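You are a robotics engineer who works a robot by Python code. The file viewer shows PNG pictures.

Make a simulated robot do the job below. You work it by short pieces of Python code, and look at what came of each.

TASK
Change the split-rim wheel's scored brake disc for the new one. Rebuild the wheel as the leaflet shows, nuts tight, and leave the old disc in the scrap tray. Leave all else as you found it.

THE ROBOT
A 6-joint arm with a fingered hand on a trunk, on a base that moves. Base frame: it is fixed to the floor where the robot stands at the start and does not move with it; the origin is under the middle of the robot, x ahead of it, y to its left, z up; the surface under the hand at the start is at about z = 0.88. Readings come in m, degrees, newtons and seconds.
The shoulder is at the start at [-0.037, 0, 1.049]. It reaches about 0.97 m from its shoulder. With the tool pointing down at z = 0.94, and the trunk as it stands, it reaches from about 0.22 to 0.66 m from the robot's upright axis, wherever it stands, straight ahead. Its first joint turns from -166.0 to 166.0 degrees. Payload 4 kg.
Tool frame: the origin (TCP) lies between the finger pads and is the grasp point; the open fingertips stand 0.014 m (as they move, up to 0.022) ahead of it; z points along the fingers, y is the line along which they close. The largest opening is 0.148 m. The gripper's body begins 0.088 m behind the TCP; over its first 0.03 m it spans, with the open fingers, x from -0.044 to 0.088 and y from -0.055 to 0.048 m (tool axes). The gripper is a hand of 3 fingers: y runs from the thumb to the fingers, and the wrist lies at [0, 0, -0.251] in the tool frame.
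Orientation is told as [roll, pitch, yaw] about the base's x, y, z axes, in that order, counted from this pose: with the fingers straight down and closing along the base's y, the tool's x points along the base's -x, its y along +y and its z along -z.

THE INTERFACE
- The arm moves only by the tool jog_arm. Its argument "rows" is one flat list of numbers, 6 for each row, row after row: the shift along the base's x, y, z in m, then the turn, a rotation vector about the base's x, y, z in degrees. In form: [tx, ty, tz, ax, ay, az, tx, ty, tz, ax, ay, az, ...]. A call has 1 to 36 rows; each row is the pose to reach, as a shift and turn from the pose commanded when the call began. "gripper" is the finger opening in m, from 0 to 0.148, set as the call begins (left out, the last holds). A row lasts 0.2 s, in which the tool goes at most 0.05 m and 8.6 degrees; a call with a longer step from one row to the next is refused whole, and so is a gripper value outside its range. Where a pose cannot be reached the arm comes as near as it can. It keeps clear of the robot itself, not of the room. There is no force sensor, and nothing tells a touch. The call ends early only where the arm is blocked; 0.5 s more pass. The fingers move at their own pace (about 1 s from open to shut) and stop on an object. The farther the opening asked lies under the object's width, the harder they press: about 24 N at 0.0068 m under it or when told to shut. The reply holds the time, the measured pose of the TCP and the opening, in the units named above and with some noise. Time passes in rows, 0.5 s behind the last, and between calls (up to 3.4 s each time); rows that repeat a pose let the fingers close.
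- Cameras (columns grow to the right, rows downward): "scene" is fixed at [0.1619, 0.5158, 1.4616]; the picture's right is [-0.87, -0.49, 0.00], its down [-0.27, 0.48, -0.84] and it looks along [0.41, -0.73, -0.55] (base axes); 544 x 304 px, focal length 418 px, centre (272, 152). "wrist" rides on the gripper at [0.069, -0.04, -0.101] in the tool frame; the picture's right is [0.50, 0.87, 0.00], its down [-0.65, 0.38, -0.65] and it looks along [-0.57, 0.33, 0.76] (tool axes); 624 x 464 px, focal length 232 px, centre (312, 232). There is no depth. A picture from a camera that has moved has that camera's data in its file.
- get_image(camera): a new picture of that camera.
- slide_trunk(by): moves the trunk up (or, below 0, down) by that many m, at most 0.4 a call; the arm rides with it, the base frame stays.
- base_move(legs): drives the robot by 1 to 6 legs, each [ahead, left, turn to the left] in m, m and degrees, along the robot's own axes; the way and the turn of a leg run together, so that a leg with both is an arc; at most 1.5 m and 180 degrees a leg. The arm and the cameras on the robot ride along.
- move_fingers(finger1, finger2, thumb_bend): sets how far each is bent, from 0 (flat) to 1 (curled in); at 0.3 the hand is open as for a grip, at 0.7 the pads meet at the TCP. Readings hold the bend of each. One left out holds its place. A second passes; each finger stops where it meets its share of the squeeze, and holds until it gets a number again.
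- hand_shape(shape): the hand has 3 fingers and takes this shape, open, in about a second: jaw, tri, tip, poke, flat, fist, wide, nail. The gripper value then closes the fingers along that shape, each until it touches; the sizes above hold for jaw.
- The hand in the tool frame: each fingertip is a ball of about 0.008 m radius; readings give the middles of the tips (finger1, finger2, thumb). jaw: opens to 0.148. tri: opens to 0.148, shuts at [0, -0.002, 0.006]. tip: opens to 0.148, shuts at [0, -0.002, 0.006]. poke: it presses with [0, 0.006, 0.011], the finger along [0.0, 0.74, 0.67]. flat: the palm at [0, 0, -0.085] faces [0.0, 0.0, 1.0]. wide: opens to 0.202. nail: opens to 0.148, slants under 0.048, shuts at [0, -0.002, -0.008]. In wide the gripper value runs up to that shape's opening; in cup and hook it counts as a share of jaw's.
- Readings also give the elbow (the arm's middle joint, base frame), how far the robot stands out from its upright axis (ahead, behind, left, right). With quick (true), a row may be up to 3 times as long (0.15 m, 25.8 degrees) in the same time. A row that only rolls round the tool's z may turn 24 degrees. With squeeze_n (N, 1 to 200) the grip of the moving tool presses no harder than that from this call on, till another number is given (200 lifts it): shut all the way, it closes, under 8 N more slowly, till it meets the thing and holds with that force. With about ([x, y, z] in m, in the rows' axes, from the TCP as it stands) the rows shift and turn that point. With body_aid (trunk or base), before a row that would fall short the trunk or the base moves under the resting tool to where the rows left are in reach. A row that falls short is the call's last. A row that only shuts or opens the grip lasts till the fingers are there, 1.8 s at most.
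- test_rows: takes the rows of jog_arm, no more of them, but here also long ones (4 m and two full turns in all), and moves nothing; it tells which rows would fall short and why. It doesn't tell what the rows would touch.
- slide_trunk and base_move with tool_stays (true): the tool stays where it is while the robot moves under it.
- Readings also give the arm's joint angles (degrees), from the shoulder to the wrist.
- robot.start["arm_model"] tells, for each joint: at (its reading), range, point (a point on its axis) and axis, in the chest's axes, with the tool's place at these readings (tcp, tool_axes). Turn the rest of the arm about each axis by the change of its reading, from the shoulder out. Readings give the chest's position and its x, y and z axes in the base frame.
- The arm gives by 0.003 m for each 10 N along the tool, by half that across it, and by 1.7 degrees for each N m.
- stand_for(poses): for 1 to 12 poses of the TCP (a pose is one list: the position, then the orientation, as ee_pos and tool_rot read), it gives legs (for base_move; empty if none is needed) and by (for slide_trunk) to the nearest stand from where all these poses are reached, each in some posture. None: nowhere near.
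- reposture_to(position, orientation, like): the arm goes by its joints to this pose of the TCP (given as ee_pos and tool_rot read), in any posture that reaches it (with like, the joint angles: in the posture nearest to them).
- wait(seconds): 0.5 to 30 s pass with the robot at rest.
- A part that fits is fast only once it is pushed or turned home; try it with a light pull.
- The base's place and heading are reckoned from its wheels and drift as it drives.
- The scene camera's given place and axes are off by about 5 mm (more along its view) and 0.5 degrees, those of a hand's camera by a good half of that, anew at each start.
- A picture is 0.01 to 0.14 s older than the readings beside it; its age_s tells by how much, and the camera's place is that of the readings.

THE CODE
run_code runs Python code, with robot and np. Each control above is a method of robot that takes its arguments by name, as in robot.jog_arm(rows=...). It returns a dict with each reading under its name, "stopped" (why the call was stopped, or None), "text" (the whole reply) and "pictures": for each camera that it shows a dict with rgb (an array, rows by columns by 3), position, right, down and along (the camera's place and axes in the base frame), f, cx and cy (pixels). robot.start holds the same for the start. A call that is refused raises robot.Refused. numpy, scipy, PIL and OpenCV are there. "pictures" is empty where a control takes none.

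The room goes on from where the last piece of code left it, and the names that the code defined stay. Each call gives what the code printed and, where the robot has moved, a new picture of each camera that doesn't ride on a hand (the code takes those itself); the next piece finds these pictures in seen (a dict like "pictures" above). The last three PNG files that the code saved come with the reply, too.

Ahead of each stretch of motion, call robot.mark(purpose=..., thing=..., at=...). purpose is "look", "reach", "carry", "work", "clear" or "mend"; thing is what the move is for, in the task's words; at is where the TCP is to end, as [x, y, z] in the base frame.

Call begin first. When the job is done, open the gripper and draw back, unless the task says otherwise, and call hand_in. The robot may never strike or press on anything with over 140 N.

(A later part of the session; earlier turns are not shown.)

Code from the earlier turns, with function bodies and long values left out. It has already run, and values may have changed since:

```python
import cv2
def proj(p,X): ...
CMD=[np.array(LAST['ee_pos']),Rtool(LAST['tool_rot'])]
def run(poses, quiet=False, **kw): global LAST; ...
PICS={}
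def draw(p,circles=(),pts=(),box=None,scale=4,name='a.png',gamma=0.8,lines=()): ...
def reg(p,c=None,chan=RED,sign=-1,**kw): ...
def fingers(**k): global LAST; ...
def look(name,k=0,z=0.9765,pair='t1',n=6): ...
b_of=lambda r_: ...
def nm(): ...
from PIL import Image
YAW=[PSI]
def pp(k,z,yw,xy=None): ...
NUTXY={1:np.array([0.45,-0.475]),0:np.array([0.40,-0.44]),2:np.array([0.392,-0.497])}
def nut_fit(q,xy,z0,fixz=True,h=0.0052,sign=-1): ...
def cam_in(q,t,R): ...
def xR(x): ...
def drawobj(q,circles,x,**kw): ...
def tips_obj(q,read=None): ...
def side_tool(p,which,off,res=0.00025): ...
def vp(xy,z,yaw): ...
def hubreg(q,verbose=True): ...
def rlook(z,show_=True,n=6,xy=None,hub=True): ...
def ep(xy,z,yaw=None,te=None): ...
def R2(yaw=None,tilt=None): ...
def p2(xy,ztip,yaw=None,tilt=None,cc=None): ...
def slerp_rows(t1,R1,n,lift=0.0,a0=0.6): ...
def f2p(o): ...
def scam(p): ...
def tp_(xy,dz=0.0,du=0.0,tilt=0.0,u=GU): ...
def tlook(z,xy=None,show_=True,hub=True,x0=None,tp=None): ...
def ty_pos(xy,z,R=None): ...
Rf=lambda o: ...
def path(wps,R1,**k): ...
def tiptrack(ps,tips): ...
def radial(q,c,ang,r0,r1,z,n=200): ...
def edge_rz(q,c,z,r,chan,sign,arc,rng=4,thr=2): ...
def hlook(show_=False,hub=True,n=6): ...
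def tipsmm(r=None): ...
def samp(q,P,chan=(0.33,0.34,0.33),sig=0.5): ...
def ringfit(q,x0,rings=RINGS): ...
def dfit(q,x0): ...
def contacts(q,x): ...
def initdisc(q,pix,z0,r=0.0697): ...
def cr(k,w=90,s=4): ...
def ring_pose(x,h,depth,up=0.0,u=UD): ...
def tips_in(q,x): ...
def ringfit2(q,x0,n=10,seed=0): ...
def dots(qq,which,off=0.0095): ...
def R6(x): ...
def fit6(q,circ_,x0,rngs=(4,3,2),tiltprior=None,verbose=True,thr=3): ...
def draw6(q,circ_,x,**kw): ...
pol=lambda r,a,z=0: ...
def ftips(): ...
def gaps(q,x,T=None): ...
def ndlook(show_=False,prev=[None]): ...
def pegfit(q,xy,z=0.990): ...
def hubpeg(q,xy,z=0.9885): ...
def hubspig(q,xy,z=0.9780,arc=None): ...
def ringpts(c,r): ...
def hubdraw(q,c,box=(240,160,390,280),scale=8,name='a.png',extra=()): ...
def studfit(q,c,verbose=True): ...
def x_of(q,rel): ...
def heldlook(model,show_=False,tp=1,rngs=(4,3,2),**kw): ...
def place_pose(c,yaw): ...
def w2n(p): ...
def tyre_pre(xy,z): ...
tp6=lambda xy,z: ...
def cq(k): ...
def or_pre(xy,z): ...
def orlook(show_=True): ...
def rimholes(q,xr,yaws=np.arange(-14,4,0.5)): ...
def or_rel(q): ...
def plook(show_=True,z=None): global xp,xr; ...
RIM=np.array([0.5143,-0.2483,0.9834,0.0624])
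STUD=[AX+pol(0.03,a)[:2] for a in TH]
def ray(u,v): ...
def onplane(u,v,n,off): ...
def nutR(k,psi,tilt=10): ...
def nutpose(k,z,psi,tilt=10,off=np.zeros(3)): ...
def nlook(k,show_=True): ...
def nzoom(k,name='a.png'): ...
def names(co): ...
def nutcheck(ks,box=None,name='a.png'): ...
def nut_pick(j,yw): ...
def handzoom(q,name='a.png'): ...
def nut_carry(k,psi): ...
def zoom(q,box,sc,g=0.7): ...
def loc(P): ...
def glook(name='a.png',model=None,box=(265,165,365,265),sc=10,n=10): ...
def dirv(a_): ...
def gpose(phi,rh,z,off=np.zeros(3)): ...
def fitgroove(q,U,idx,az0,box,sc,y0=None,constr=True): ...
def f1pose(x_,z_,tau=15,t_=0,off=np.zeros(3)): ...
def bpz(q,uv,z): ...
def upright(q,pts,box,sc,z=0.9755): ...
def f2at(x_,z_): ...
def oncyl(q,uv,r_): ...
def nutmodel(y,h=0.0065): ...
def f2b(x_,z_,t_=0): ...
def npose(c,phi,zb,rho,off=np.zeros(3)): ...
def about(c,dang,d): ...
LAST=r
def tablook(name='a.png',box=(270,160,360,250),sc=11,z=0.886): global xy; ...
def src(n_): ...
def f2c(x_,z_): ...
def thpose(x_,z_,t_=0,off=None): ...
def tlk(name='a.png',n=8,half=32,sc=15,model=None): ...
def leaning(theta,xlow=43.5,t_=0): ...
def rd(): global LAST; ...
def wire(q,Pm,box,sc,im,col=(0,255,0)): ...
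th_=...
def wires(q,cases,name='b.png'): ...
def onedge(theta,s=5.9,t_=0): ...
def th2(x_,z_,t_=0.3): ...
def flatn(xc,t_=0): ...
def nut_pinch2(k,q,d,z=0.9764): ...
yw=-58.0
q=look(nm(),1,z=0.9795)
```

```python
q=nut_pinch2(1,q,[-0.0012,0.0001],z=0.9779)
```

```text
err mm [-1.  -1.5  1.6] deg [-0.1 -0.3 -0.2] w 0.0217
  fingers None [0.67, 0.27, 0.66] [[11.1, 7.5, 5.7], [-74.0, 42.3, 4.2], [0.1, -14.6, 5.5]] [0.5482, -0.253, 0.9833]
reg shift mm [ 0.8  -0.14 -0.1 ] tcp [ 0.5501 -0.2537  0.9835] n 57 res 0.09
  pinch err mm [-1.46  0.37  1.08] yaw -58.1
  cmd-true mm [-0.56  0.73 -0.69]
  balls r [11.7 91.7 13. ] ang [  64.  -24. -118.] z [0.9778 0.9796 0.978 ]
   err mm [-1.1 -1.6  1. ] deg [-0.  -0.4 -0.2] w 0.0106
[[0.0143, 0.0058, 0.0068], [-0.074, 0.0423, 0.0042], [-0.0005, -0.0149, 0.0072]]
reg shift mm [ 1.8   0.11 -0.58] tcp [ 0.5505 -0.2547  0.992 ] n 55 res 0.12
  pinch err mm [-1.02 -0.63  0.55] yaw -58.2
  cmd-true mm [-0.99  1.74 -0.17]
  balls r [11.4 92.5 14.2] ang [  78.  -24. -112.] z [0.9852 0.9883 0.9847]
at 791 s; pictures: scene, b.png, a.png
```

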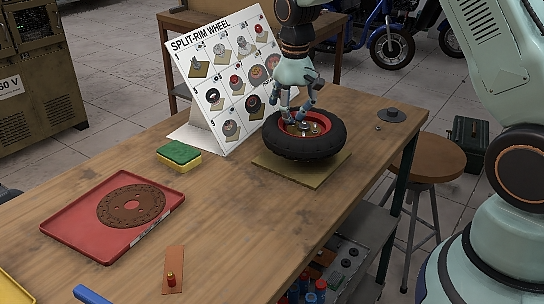

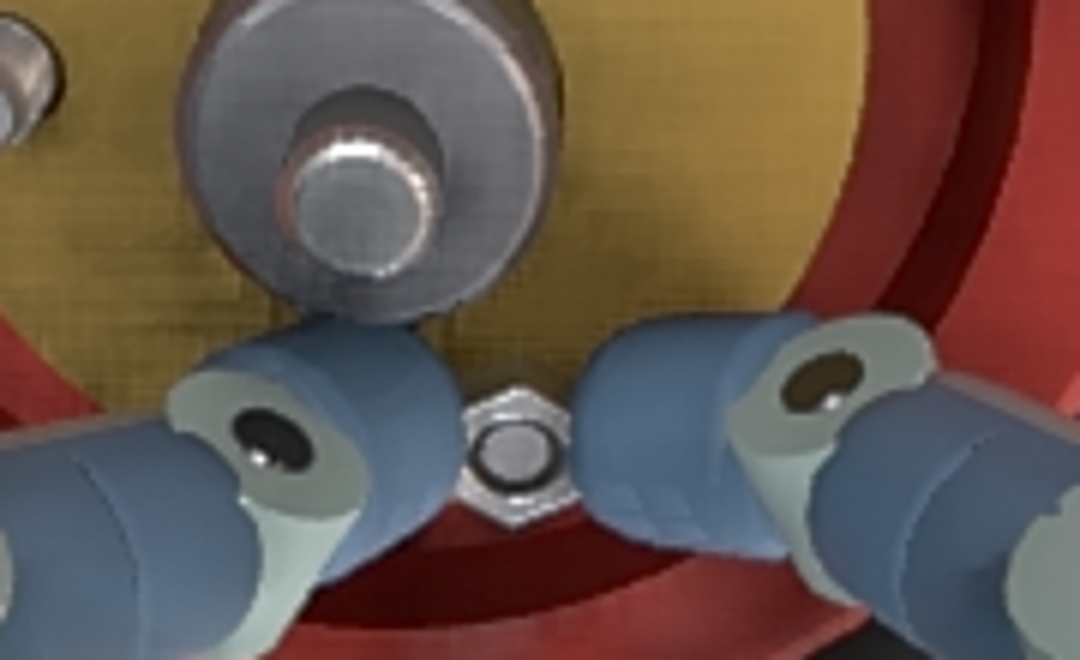

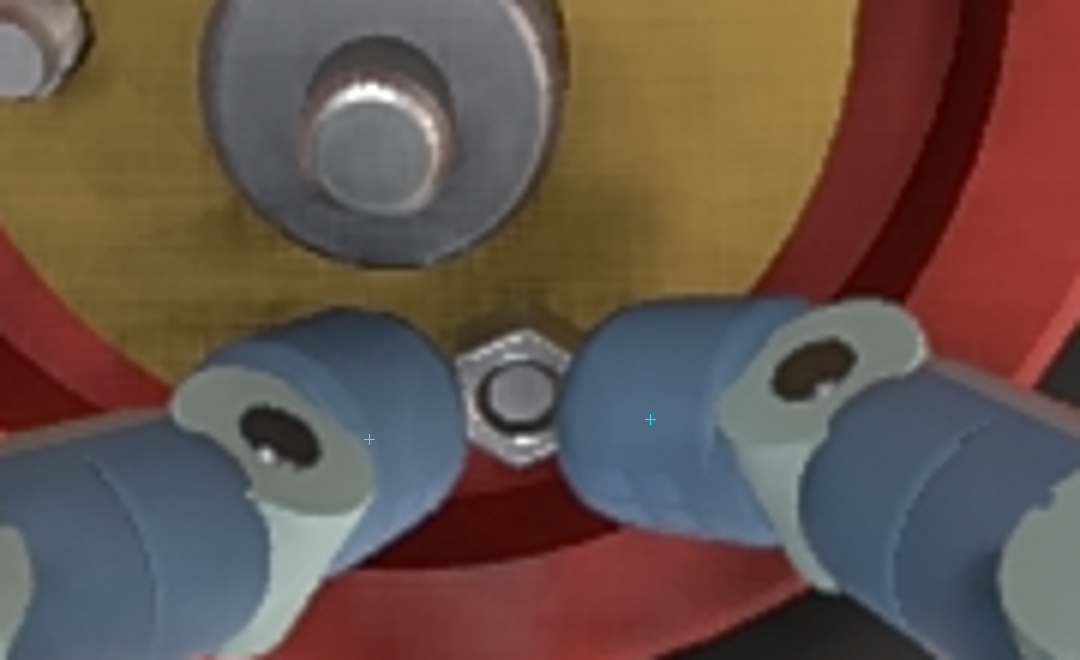

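```python
robot.mark(purpose='mend',thing='nut',at=[float(v) for v in pp(1,0.978,-61)[0]])
r=fingers(finger1=b_of(0.021),thumb_bend=b_of(0.021))
yw=-61.0; OFF=np.array([-0.0009,0.0010,-0.0010])
r=run([pp(1,0.982,-60),pp(1,0.9788,yw),pp(1,0.9779,yw)],quiet=True); YAW[0]=yw; print(tipsmm())
q=look(nm(),1,z=0.9779); xy,a,_=nut_fit(q,STUD[1],0.977)
draw(q,scale=6,box=(230,130,410,240),name='a.png',pts=[q['tcp']+q['R']@np.array(t) for t in LAST['fingertips']]);
```

```text
fingers None [0.63, 0.27, 0.63] [[20.0, 10.4, 6.8], [-74.0, 42.3, 4.2], [0.0, -21.2, 6.0]] [0.5483, -0.2543, 0.9926]
   err mm [-0.1  0.   0.2] deg [-0.  -0.1  0.2] w 0.0212
[[20.0, 10.4, 6.8], [-74.0, 42.3, 4.2], [0.0, -21.2, 6.0]]
reg shift mm [ 0.65 -0.17  0.08] tcp [ 0.5508 -0.2541  0.9828] n 58 res 0.1
  pinch err mm [-0.55  0.26 -1.13] yaw -60.8
  cmd-true mm [-0.69  0.92  0.11]
  balls r [19.6 92.5 18.7] ang [  78.  -26. -126.] z [0.976  0.9789 0.9767]
  nut xy [ 0.5454 -0.251 ] z 0.9770 corner 25.3 af 13.4 53 0.17
at 793 s; pictures: scene, a.png
```

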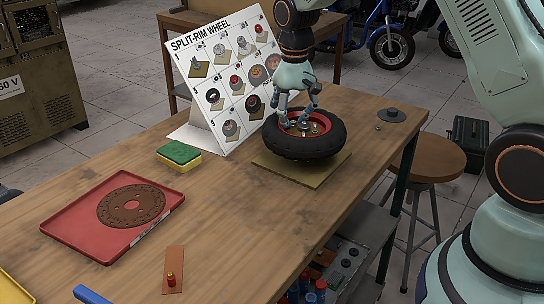

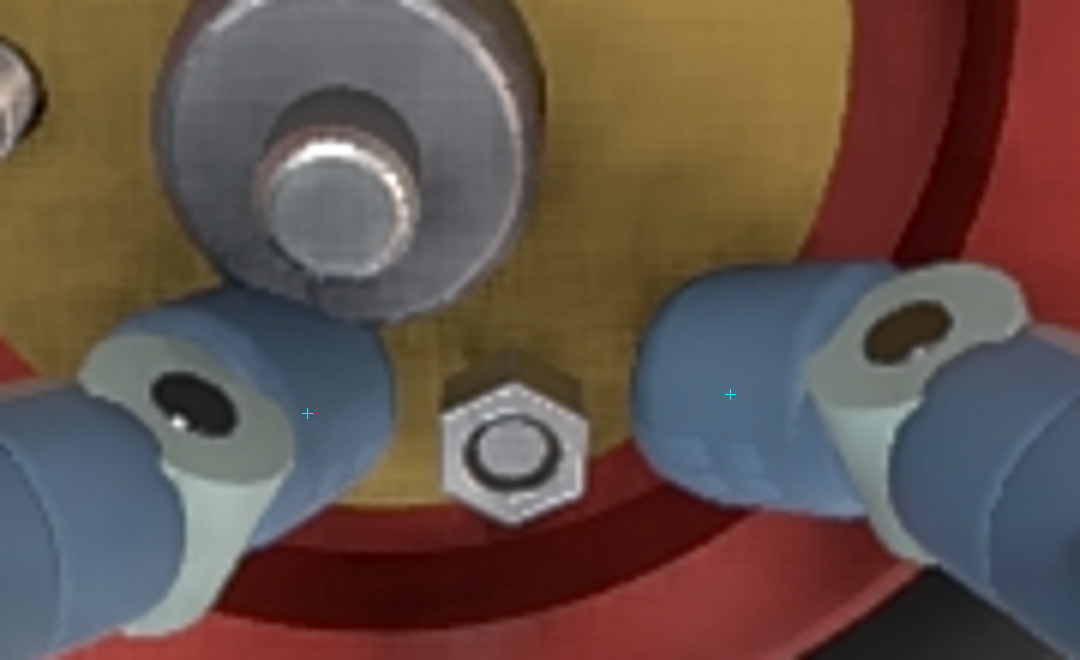

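```python
OFF=OFF+[0.0007,-0.0004,0.0002]
robot.mark(purpose='mend',thing='nut',at=[float(v) for v in pp(1,0.980,-7)[0]])
r=run([pp(1,0.9779,yw)],quiet=True)
r=fingers(finger1=0.675,thumb_bend=0.675)
q=look(nm(),1,z=0.9779); draw(q,scale=6,box=(230,130,410,240),name='b.png')
r=run([pp(1,0.9779+0.0016*f_,yw+54*f_) for f_ in (0.08,0.22,0.37,0.52,0.67,0.82,0.93,1.0)],quiet=True); yw=yw+54; YAW[0]=yw; print(tipsmm())
q=look(nm(),1,z=0.9795)
draw(q,scale=6,box=(230,130,410,240),name='a.png',pts=[q['tcp']+q['R']@np.array(t) for t in LAST['fingertips']]);
```

```text
err mm [-0.3 -0.2  0.1] deg [-0.  -0.1  0.2] w 0.0208
  fingers None [0.67, 0.27, 0.65] [[12.2, 7.4, 6.1], [-74.0, 42.3, 4.2], [-0.5, -14.4, 4.3]] [0.5503, -0.2534, 0.9834]
reg shift mm [ 0.11  0.51 -0.54] tcp [ 0.551  -0.2542  0.9831] n 59 res 0.11
  pinch err mm [-0.38  0.18 -0.83] yaw -60.7
  cmd-true mm [-0.16  0.6   0.01]
  balls r [12.5 92.7 12.8] ang [  61.  -26. -113.] z [0.977  0.979  0.9787]
   err mm [-0.7 -1.5  0.2] deg [-0.1 -0.3  0.1] w 0.0093
[[16.2, 5.0, 6.4], [-74.0, 42.3, 4.2], [0.4, -13.6, 8.6]]
reg shift mm [ 1.07  0.49 -0.04] tcp [ 0.5522 -0.2481  0.9851] n 58 res 0.1
  pinch err mm [ 0.4  -0.91 -0.39] yaw -6.9
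  cmd-true mm [-0.94  1.34 -0.44]
  balls r [12.  93.2 12.6] ang [135.  27. -59.] z [0.9787 0.9813 0.9765]
at 797 s; pictures: scene, b.png, a.png
```

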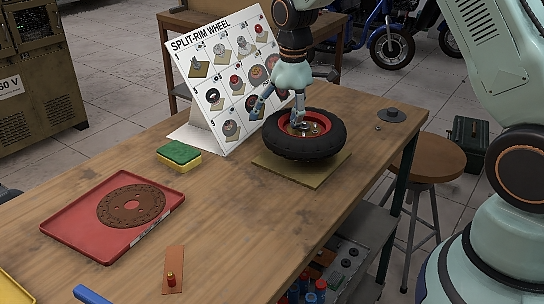

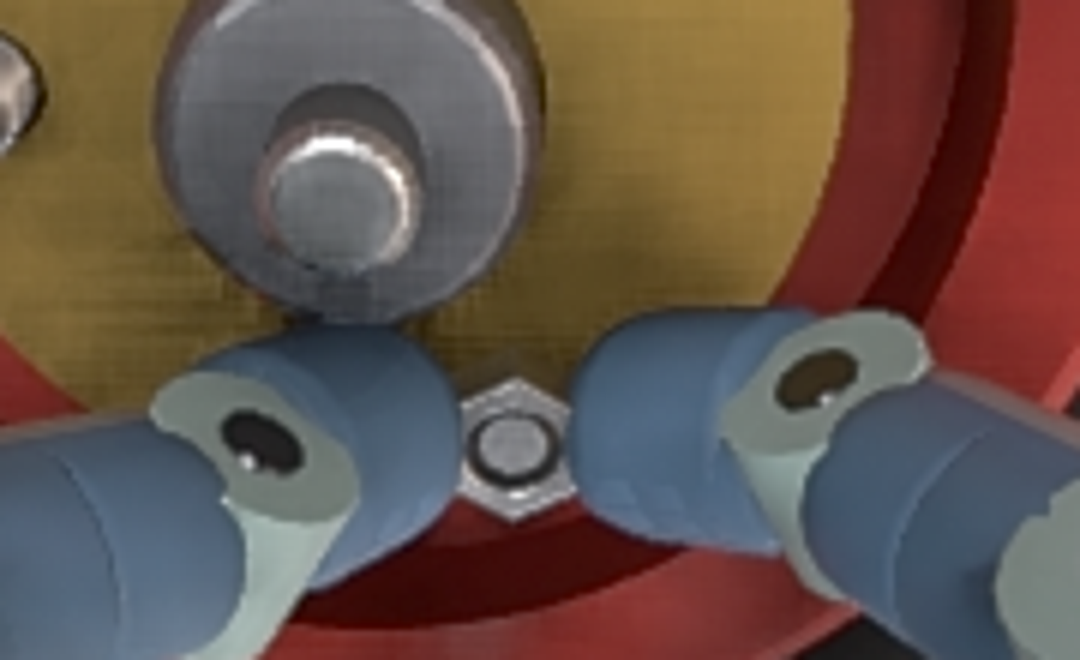

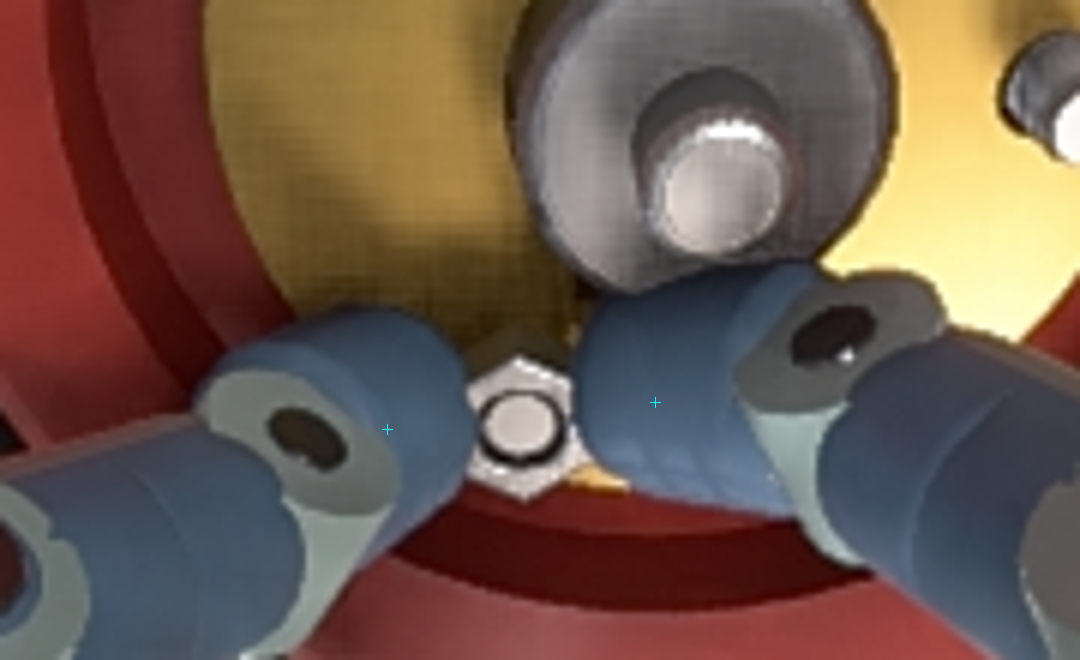

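```python
c=CMD[0].copy()
r=run([(c+[0,0.0003,0.002],CMD[1]),(c+[0,0.0005,0.0045],CMD[1]),(c+[0,0.0005,0.008],CMD[1])],quiet=True); print(tipsmm())
q=look(nm(),1,z=0.9875)
draw(q,scale=6,box=(230,130,410,240),name='a.png',pts=[q['tcp']+q['R']@np.array(t) for t in LAST['fingertips']]);
```

```text
err mm [ 0.2 -0.4  0.3] deg [-0.1 -0.2 -0. ] w 0.0115
[[7.5, 10.2, 6.2], [-74.0, 42.3, 4.2], [0.2, -16.7, 4.1]]
reg shift mm [ 0.96 -0.21 -0.61] tcp [ 0.5527 -0.2468  0.9929] n 58 res 0.02
  pinch err mm [ 0.82  0.47 -0.66] yaw -6.9
  cmd-true mm [-1.37  0.47 -0.16]
  balls r [14.7 94.1 14.3] ang [ 87.  28. -61.] z [0.9866 0.9889 0.9888]
at 798 s; pictures: scene, a.png
```

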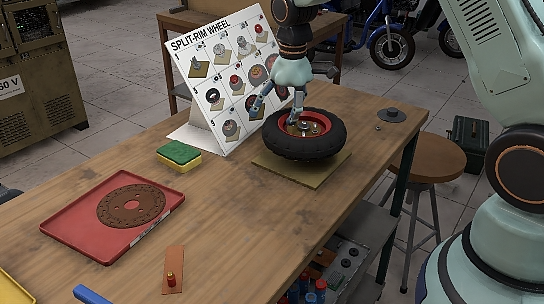

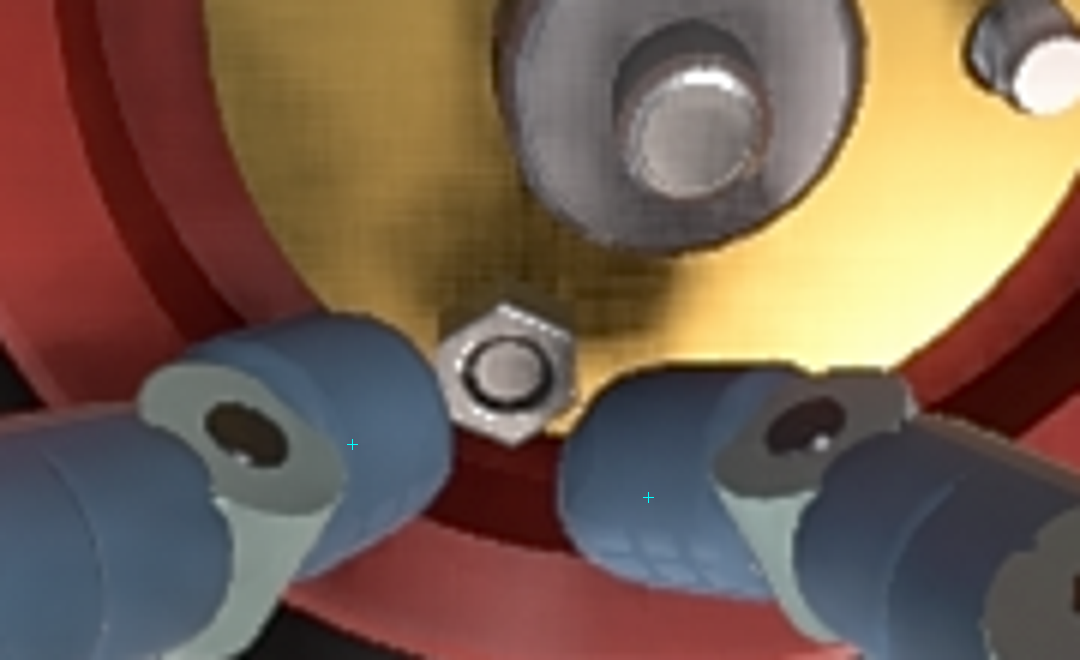

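```python
def cropn(name,c=(316,203),half=18,sc=13):
    p_=PICS[name]; im=cv2.resize(p_['rgb'][c[1]-half:c[1]+half,c[0]-half:c[0]+half],None,fx=sc,fy=sc,interpolation=cv2.INTER_CUBIC)
    im=(255*(im/255.)**0.8).astype(np.uint8); cv2.putText(im,name,(5,20),0,0.7,(255,255,0),2); return im
names=list(PICS)[-9:]; print(names)
for n_ in names+['w145','w151','w156','w13']: 
    r_0=PICS[n_]['read']; print(n_,r_0['time_s'],r_0['ee_pos'],r_0['tool_rot'],r_0['bend'])
sel=['w145','w151','w156','w413',names[-7],names[-4]]
Image.fromarray(np.vstack([np.hstack([cropn(n_) for n_ in sel[:3]]),np.hstack([cropn(n_) for n_ in sel[3:]])])).save('a.png')
sel=['w146','w147','w152','w157',names[-6],names[-3]]
Image.fromarray(np.vstack([np.hstack([cropn(n_,half=26,sc=9) for n_ in sel[:3]]),np.hstack([cropn(n_,half=26,sc=9) for n_ in sel[3:]])])).save('b.png')
```

```text
['w415', 'w416', 'w417', 'w418', 'w419', 'w420', 'w421', 'w422', 'w423']
w415 786.7 [0.5514, -0.2532, 0.9912] [0.2, -0.2, -52.0] [0.7, 0.27, 0.69]
w416 786.7 [0.5514, -0.2532, 0.9912] [0.2, -0.2, -52.0] [0.7, 0.27, 0.69]
w417 788.5 [0.5512, -0.2542, 0.9864] [0.2, -0.1, -58.2] [0.63, 0.27, 0.63]
w418 790.2 [0.5482, -0.253, 0.9833] [0.2, -0.1, -58.2] [0.67, 0.27, 0.66]
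w419 791.3 [0.5484, -0.2546, 0.9928] [0.3, -0.2, -58.2] [0.66, 0.27, 0.67]
w420 793.1 [0.55, -0.2532, 0.9831] [0.1, -0.1, -60.8] [0.63, 0.27, 0.63]
w421 794.9 [0.5503, -0.2534, 0.9834] [0.2, 0.0, -60.7] [0.67, 0.27, 0.65]
w422 796.8 [0.5506, -0.2483, 0.9849] [-0.1, -0.3, -6.9] [0.65, 0.27, 0.7]
w423 797.8 [0.5515, -0.2467, 0.993] [-0.1, -0.2, -7.0] [0.68, 0.27, 0.64]
w145 348.1 [0.5453, -0.254, 0.9856] [0.3, 0.1, -21.6] [0.63, 0.3, 0.63]
w151 359.4 [0.4884, -0.2836, 0.9846] [0.0, 0.2, -144.1] [0.63, 0.3, 0.63]
w156 370.8 [0.4929, -0.2207, 0.9836] [-0.1, 0.1, 91.9] [0.63, 0.3, 0.62]
w13 30.8 [0.4811, -0.2891, 0.9825] [0.0, -0.1, -156.1] [0.63, 0.3, 0.63]
at 798 s; pictures: a.png, b.png
```

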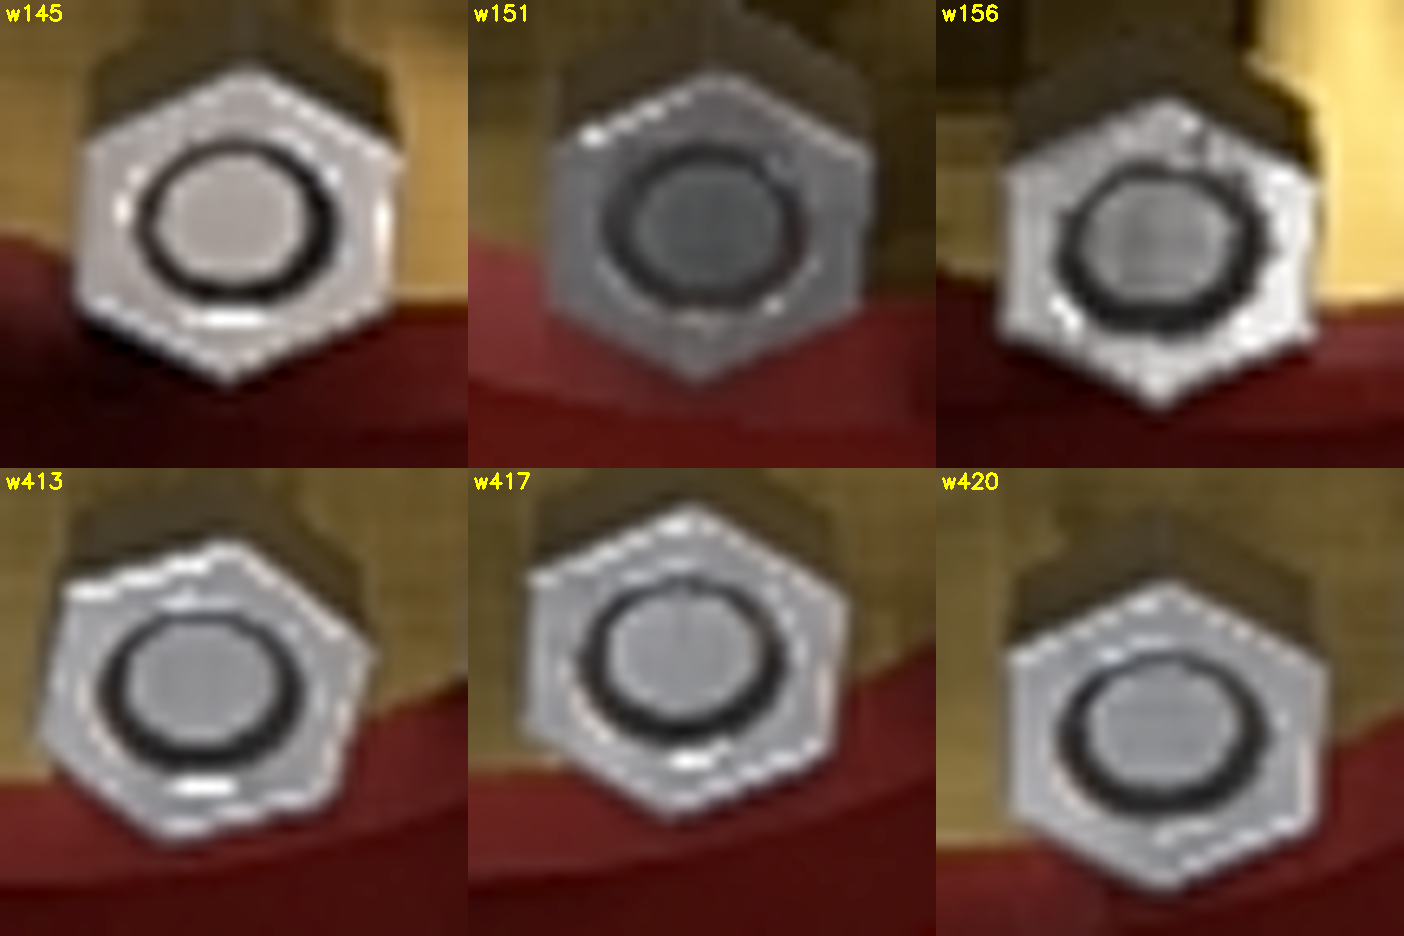

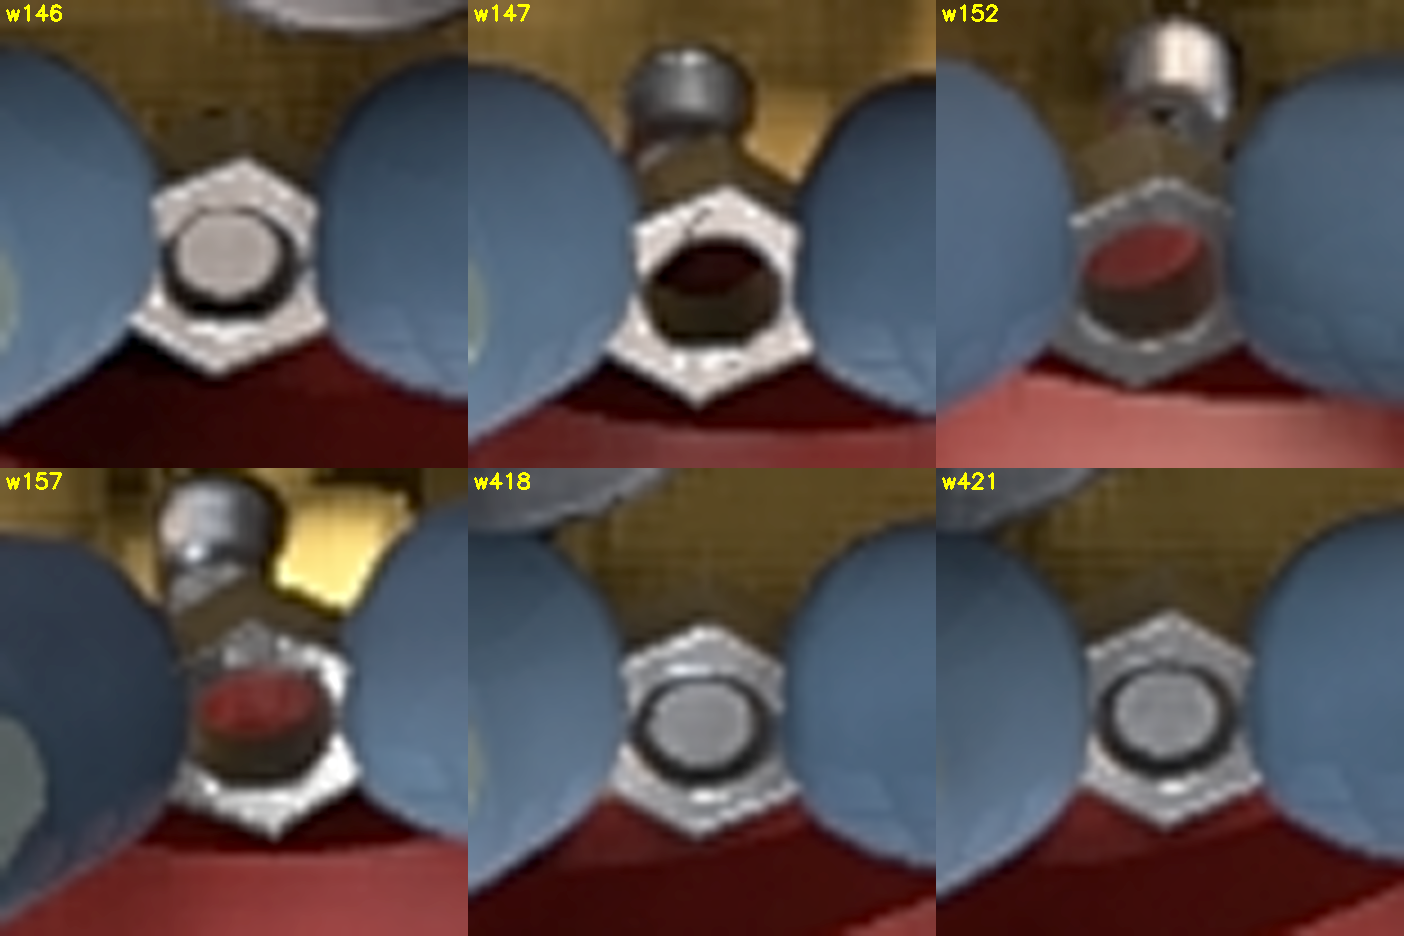

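```python
def unstroke(y0=-63.0,y1=-3.0,up=0.003,z=0.9777):
    global yw
    robot.mark(purpose='mend',thing='nut',at=[float(v) for v in pp(1,z+up,y1)[0]])
    fingers(finger1=b_of(0.0205),thumb_bend=b_of(0.0205))
    zc=CMD[0][2]-0.006-OFF[2]; ya=YAW[0]
    run([pp(1,zc+(z-zc)*f_,ya+(y0-ya)*f_) for f_ in (0.25,0.6,0.88,1.0)],quiet=True,quick=True)
    fingers(finger1=0.675,thumb_bend=0.675)
    q=look(nm(),1,z=z); n0=q['name']
    run([pp(1,z+up*f_,y0+(y1-y0)*f_) for f_ in (0.1,0.24,0.38,0.52,0.66,0.8,0.92,1.0)],quiet=True); yw=y1; YAW[0]=yw; print(tipsmm())
    q=look(nm(),1,z=z+up)
    Image.fromarray(np.hstack([cropn(n_,half=30,sc=10) for n_ in (n0,q['name'])])).save('a.png'); return q
OFF=np.array([-0.0004,0.0007,-0.0008])
q=unstroke()
```

```text
fingers None [0.63, 0.27, 0.63] [[18.4, 10.8, 6.0], [-74.0, 42.3, 4.2], [-0.2, -22.1, 5.6]] [0.5515, -0.2469, 0.993]
   err mm [-0.7 -0.8  1.7] deg [-0.2 -0.   0.3] w 0.021
  fingers None [0.66, 0.27, 0.67] [[12.2, 7.6, 7.4], [-74.0, 42.3, 4.2], [0.5, -14.0, 5.8]] [0.5495, -0.2538, 0.9836]
reg shift mm [ 0.6  -0.14  0.31] tcp [ 0.5501 -0.2543  0.9835] n 59 res 0.09
  pinch err mm [-1.16  0.28 -0.19] yaw -62.8
  cmd-true mm [ 0.41  0.6  -0.63]
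  balls r [12.3 92.  12.3] ang [  62.  -28. -121.] z [0.9761 0.9795 0.9777]
   err mm [ 1.6 -1.1  2.1] deg [-0.1  0.  -0.1] w 0.0092
[[15.9, 6.2, 8.0], [-74.0, 42.3, 4.2], [-0.2, -12.1, 5.0]]
reg shift mm [-0.04  0.06 -0.24] tcp [ 0.5524 -0.2476  0.9872] n 58 res 0.09
  pinch err mm [ 0.79 -0.89  0.52] yaw -3.1
  cmd-true mm [-1.55  1.42 -1.32]
  balls r [12.4 93.5 12. ] ang [133.  31. -47.] z [0.9792 0.983  0.9822]
at 803 s; pictures: scene, a.png
```

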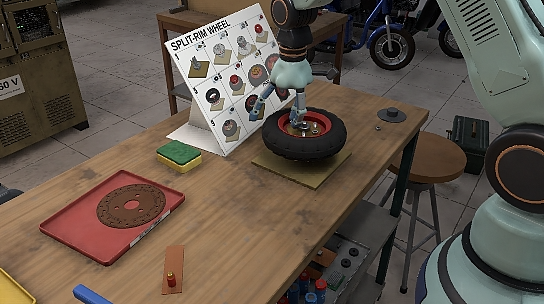

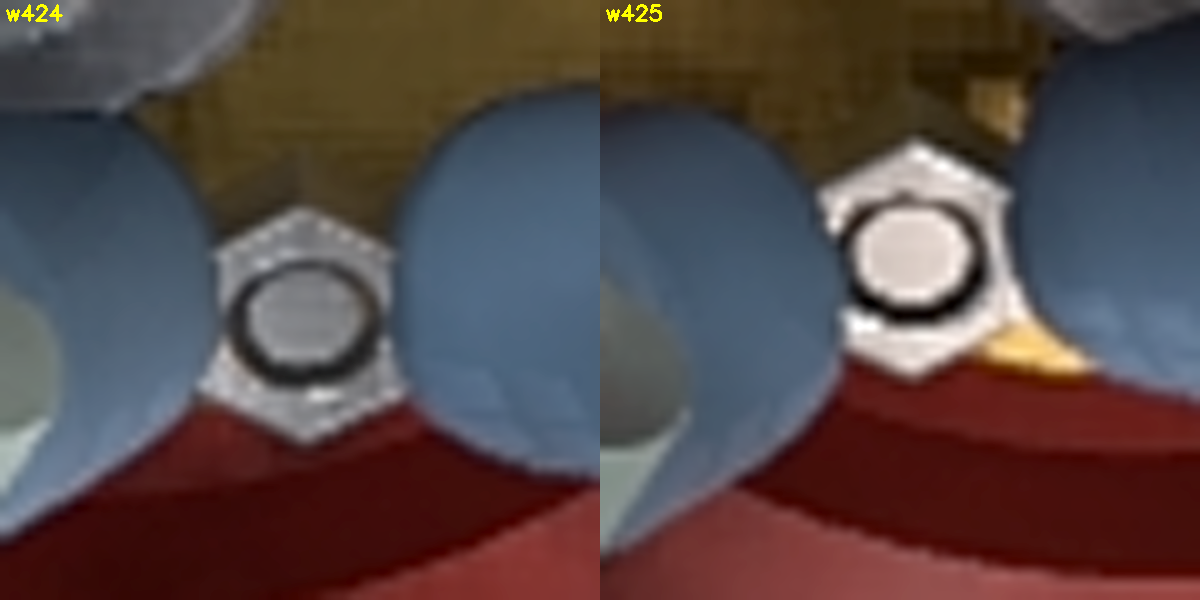

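```python
OFF=np.array([-0.0005,0.0008,-0.0009])
q=unstroke(up=0.0022)
```

```text
fingers None [0.64, 0.27, 0.64] [[16.6, 6.8, 8.0], [-74.0, 42.3, 4.2], [0.1, -19.2, 6.9]] [0.5514, -0.246, 0.9874]
   err mm [0.6 0.2 1. ] deg [-0.   0.1  0.1] w 0.0208
  fingers None [0.67, 0.27, 0.66] [[11.6, 7.6, 6.5], [-74.0, 42.3, 4.2], [-0.4, -12.8, 5.1]] [0.5497, -0.2549, 0.9832]
reg shift mm [0.45 0.17 0.38] tcp [ 0.5508 -0.2546  0.9836] n 57 res 0.12
  pinch err mm [-0.45  0.   -0.06] yaw -62.7
  cmd-true mm [-0.41  0.98 -0.83]
  balls r [12.2 92.8 11.6] ang [  56.  -28. -111.] z [0.9771 0.9793 0.9786]
   err mm [ 1.7 -1.8  2.6] deg [-0.2 -0.5 -0.1] w 0.0009
[[3.0, 5.6, 2.8], [-74.0, 42.3, 4.2], [-0.4, -9.7, 3.4]]
reg shift mm [-0.14  0.73 -0.21] tcp [ 0.553  -0.2471  0.9874] n 57 res 0.1
  pinch err mm [ 1.39 -0.31  1.46] yaw -3.1
  cmd-true mm [-2.2   0.92 -2.41]
  balls r [10.7 94.2 10.5] ang [ 63.  31. -33.] z [0.9846 0.9837 0.984 ]
at 809 s; pictures: scene, a.png
```

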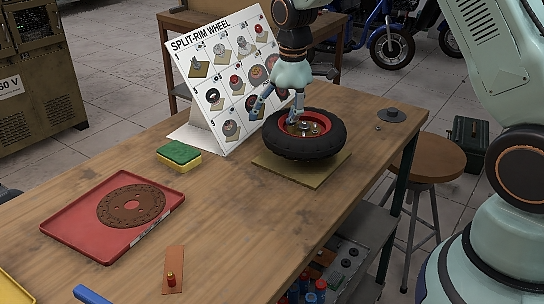

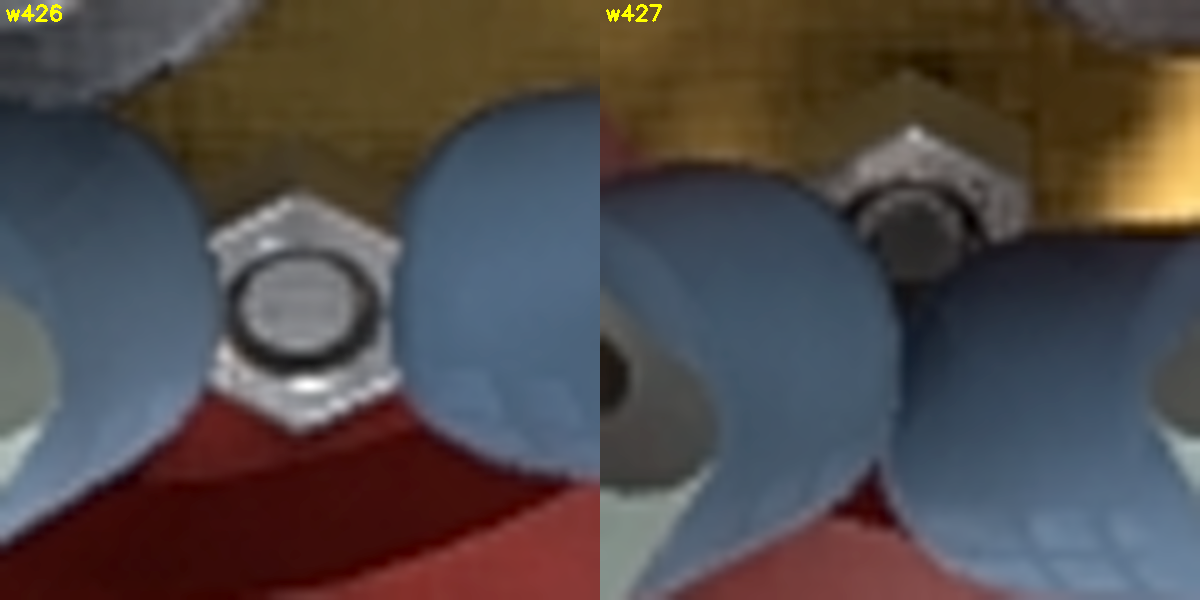

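```python
robot.mark(purpose='mend',thing='nut',at=[float(v) for v in pp(1,0.977,-63)[0]])
r=fingers(finger1=b_of(0.021),thumb_bend=b_of(0.021))
zc=CMD[0][2]-0.006-OFF[2]; ya=YAW[0]; OFF=np.array([-0.0008,0.0008,-0.0012])
r=run([pp(1,zc+(0.9775-zc)*f_,ya+(-63-ya)*f_) for f_ in (0.25,0.6,0.88,1.0)],quiet=True,quick=True); yw=YAW[0]=-63.0; print(tipsmm())
q=look(nm(),1,z=0.9775,n=20); xy,a,_=nut_fit(q,STUD[1],0.977)
u=np.round(proj(q,np.r_[xy,0.977][None])[0]).astype(int); print(u)
Image.fromarray(np.hstack([cropn('w420',c=(316,205),half=16,sc=18),cropn(q['name'],c=tuple(u),half=16,sc=18)])).save('a.png')
```

```text
fingers None [0.63, 0.27, 0.63] [[17.9, 10.5, 5.2], [-74.0, 42.3, 4.2], [0.3, -21.5, 4.6]] [0.5505, -0.2464, 0.9853]
   err mm [ 0.  0. -0.] deg [-0.2 -0.1 -0.1] w 0.0211
[[17.6, 10.5, 5.2], [-74.0, 42.3, 4.2], [0.3, -21.5, 4.6]]
reg shift mm [ 0.89 -0.84 -0.34] tcp [ 0.5515 -0.2551  0.9827] n 57 res 0.13
  pinch err mm [ 0.32 -0.45 -0.81] yaw -63.1
  cmd-true mm [-1.44  1.45 -0.42]
  balls r [17.8 93.6 18.8] ang [  67.  -29. -126.] z [0.9775 0.9788 0.9781]
  nut xy [ 0.5453 -0.2508] z 0.9770 corner 27.1 af 13.3 53 0.18
[316 204]
at 811 s; pictures: scene, a.png
```

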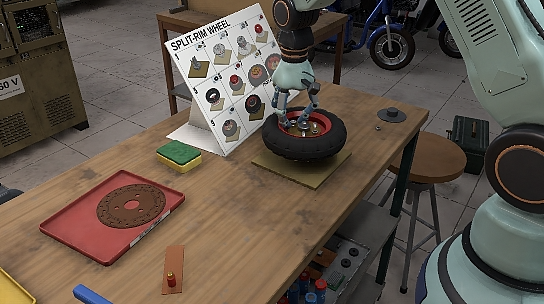

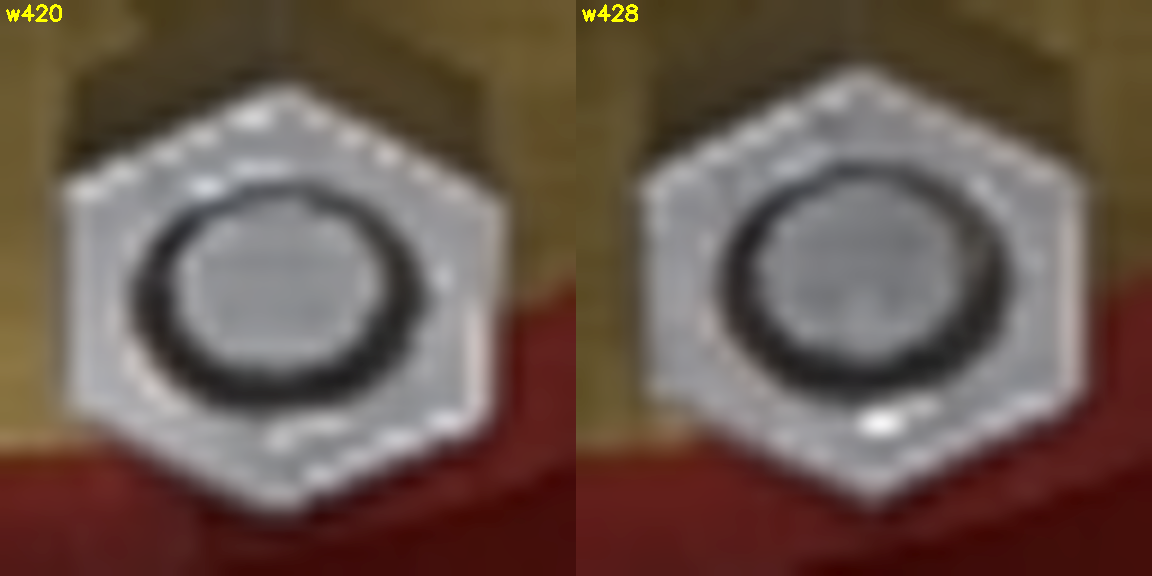

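```python
def big(name,box=(225,150,410,240),sc=6):
    p_=PICS[name]; im=cv2.resize(p_['rgb'][box[1]:box[3],box[0]:box[2]],None,fx=sc,fy=sc,interpolation=cv2.INTER_CUBIC); cv2.putText(im,name+' '+str(p_['read']['shape']),(5,20),0,0.7,(255,255,0),2); return im
Image.fromarray(np.vstack([big('w146'),big('w424')])).save('a.png')
d_old=w2n(np.array([0.508,-0.252]))-np.array([0.508,-0.252]); print(d_old,RIM)
for n_ in ('w145','w146','w147','w151','w152','w156','w157'):
    c_=np.array(RIM,float).copy(); c_[:2]-=d_old
    try:
        qq=reg(PICS[n_],c=c_); r_0=PICS[n_]['read']
        print(n_,np.round([(qq['tcp']+qq['R']@np.array(r_0['fingertips'][i]))[2] for i in (0,2)],4))
    except Exception as e: print(n_,e)
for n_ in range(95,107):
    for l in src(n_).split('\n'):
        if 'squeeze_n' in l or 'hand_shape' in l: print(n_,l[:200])
```

```text
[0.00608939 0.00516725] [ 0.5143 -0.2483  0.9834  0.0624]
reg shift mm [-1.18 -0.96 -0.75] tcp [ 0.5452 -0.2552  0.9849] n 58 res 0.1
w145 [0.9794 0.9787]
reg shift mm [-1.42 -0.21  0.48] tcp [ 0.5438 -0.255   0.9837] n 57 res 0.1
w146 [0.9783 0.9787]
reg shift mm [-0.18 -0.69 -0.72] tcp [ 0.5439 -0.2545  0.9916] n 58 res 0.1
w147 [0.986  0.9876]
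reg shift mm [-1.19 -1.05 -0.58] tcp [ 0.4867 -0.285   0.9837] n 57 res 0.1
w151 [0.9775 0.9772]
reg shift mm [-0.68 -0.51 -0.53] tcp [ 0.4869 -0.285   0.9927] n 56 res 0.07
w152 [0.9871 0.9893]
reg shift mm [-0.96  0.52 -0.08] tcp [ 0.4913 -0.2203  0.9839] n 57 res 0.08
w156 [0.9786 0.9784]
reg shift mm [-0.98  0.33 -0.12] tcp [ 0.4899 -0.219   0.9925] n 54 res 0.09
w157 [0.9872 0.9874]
at 811 s; pictures: a.png
```

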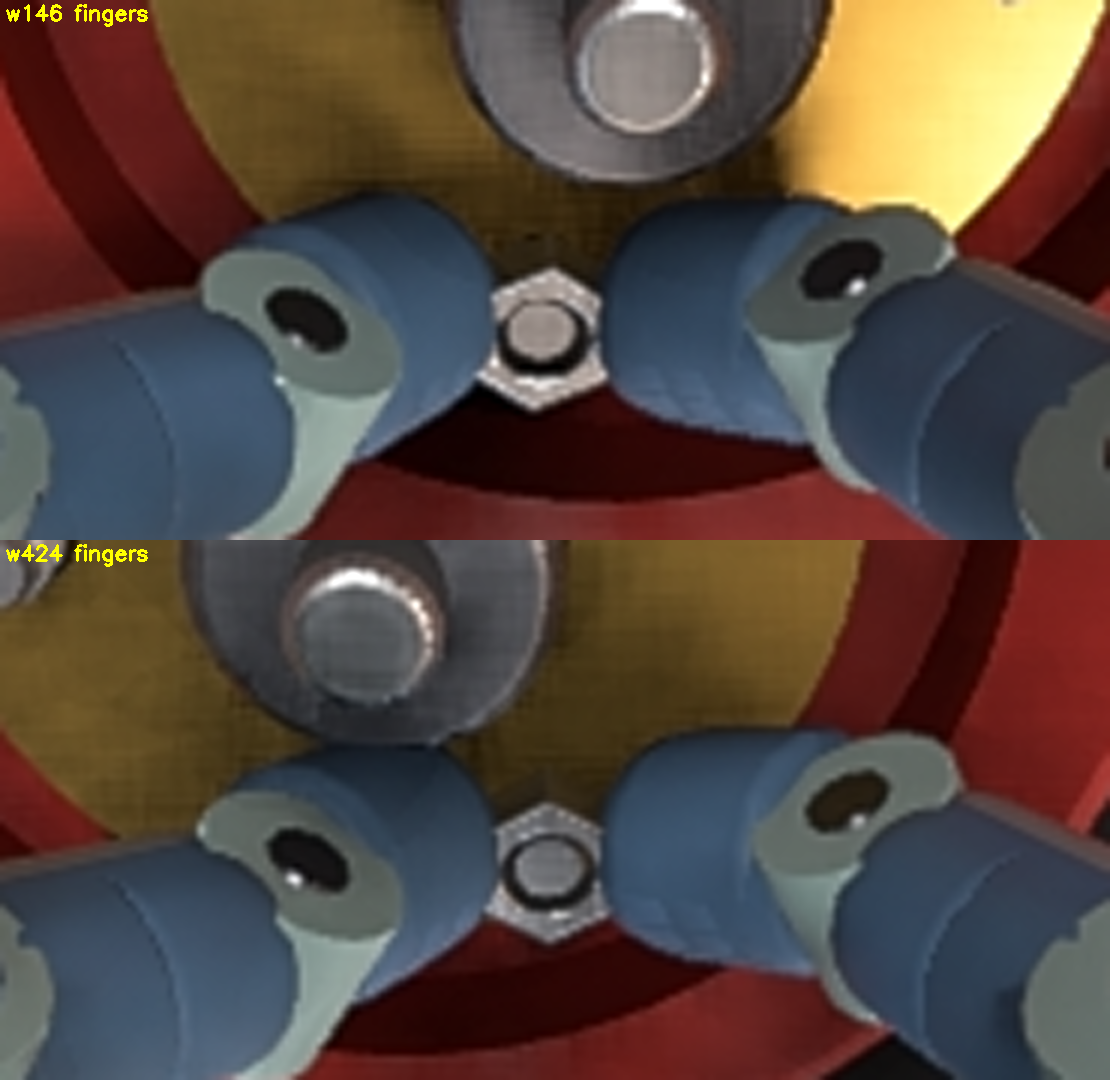

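```python
def unstroke(y0=-63.0,y1=-3.0,up=0.003,z=0.9772,back=True,name='a.png'):
    global yw
    robot.mark(purpose='mend',thing='nut',at=[float(v) for v in pp(1,z+up,y1)[0]])
    if back:
        fingers(finger1=b_of(0.0205),thumb_bend=b_of(0.0205))
        zc=CMD[0][2]-0.006-OFF[2]; ya=YAW[0]
        run([pp(1,zc+(z-zc)*min(1,1.5*f_),ya+(y0-ya)*f_) for f_ in (0.25,0.6,0.88,1.0)],quiet=True,quick=True)
    else: run([pp(1,z,y0)],quiet=True)
    fingers(finger1=0.672,thumb_bend=0.672)
    q=look(nm(),1,z=z); n0=q['name']
    run([pp(1,z+up*u_,y0+(y1-y0)*f_) for f_,u_ in ((0.1,0),(0.24,0),(0.38,0),(0.52,0),(0.66,0),(0.8,0.1),(0.92,0.4),(1.0,1.0))],quiet=True); yw=y1; YAW[0]=yw; print(tipsmm())
    q=look(nm(),1,z=z+up)
    Image.fromarray(np.hstack([cropn(n_,half=30,sc=10) for n_ in (n0,q['name'])])).save(name); return q
OFF=np.array([-0.0013,0.0012,-0.0014])
q=unstroke(back=False,up=0.0025)
```

```text
err mm [ 0.5 -0.3  0.4] deg [-0.2 -0.   0.1] w 0.0209
  fingers None [0.67, 0.27, 0.65] [[12.8, 8.2, 5.0], [-74.0, 42.3, 4.2], [0.4, -12.4, 4.1]] [0.5489, -0.2555, 0.982]
reg shift mm [ 1.09  0.5  -0.03] tcp [ 0.5507 -0.2549  0.9822] n 58 res 0.12
  pinch err mm [-0.57 -0.25 -0.96] yaw -62.8
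  cmd-true mm [-1.07  1.65 -0.44]
  balls r [13.  92.8 11.1] ang [  59.  -29. -113.] z [0.9773 0.978  0.9781]
   err mm [-0.6 -1.7 -0.4] deg [0.  0.2 0.1] w 0.0104
[[12.9, 7.5, 7.3], [-74.0, 42.3, 4.2], [-0.3, -14.4, 6.8]]
reg shift mm [1.03 1.03 0.02] tcp [ 0.5507 -0.247   0.9845] n 58 res 0.13
  pinch err mm [-0.92 -0.23 -1.17] yaw -2.9
  cmd-true mm [-0.74  1.24 -0.22]
  balls r [13.2 92.2 12.4] ang [124.  32. -58.] z [0.9773 0.9802 0.9777]
at 815 s; pictures: scene, a.png
```

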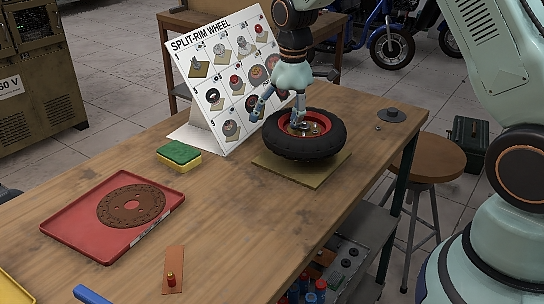

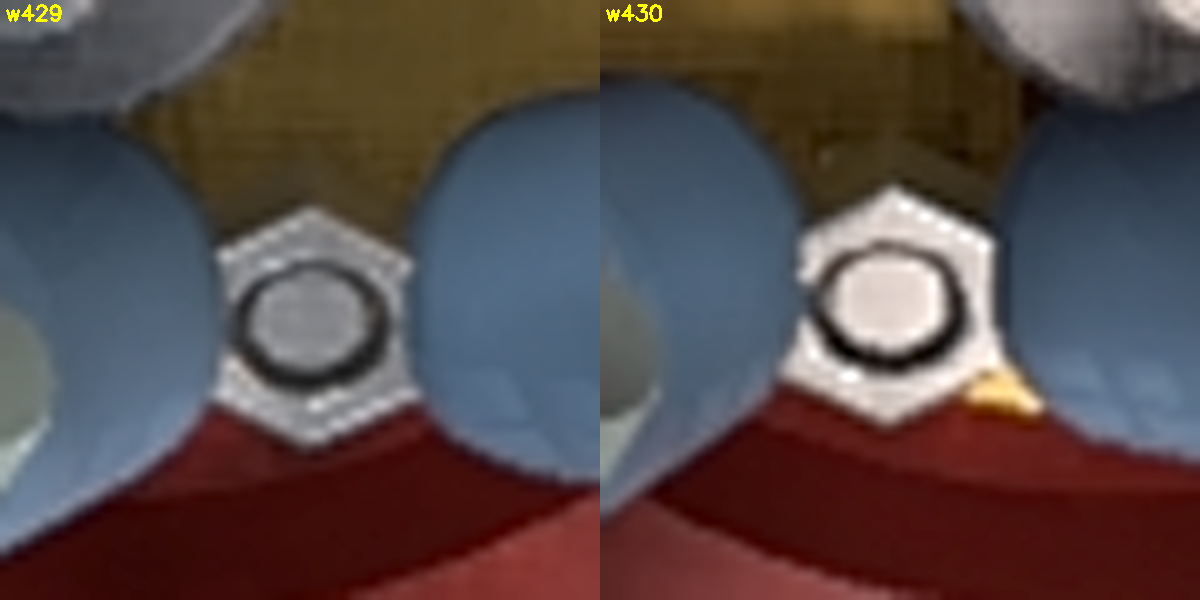

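```python
c=CMD[0].copy()
r=run([(c+[0.0003,0,dz],CMD[1]) for dz in (0.001,0.002,0.003)],quiet=True); print(tipsmm())
q=look(nm(),1,z=0.9827)
Image.fromarray(np.hstack([cropn(n_,half=30,sc=10) for n_ in ('w430',q['name'])])).save('a.png')
```

```text
err mm [ 1.4 -0.9  0.8] deg [ 0.1 -0.  -0.1] w 0.0079
[[11.7, 6.3, 8.3], [-74.0, 42.3, 4.2], [-0.3, -14.4, 6.8]]
reg shift mm [ 0.2  -0.1   0.25] tcp [ 0.5513 -0.2462  0.9885] n 59 res 0.14
  pinch err mm [-0.34  0.55 -0.17] yaw -3.1
  cmd-true mm [-1.02  0.49 -1.24]
  balls r [12.  93.1 12. ] ang [118.  32. -54.] z [0.9803 0.9844 0.9817]
at 816 s; pictures: scene, a.png
```

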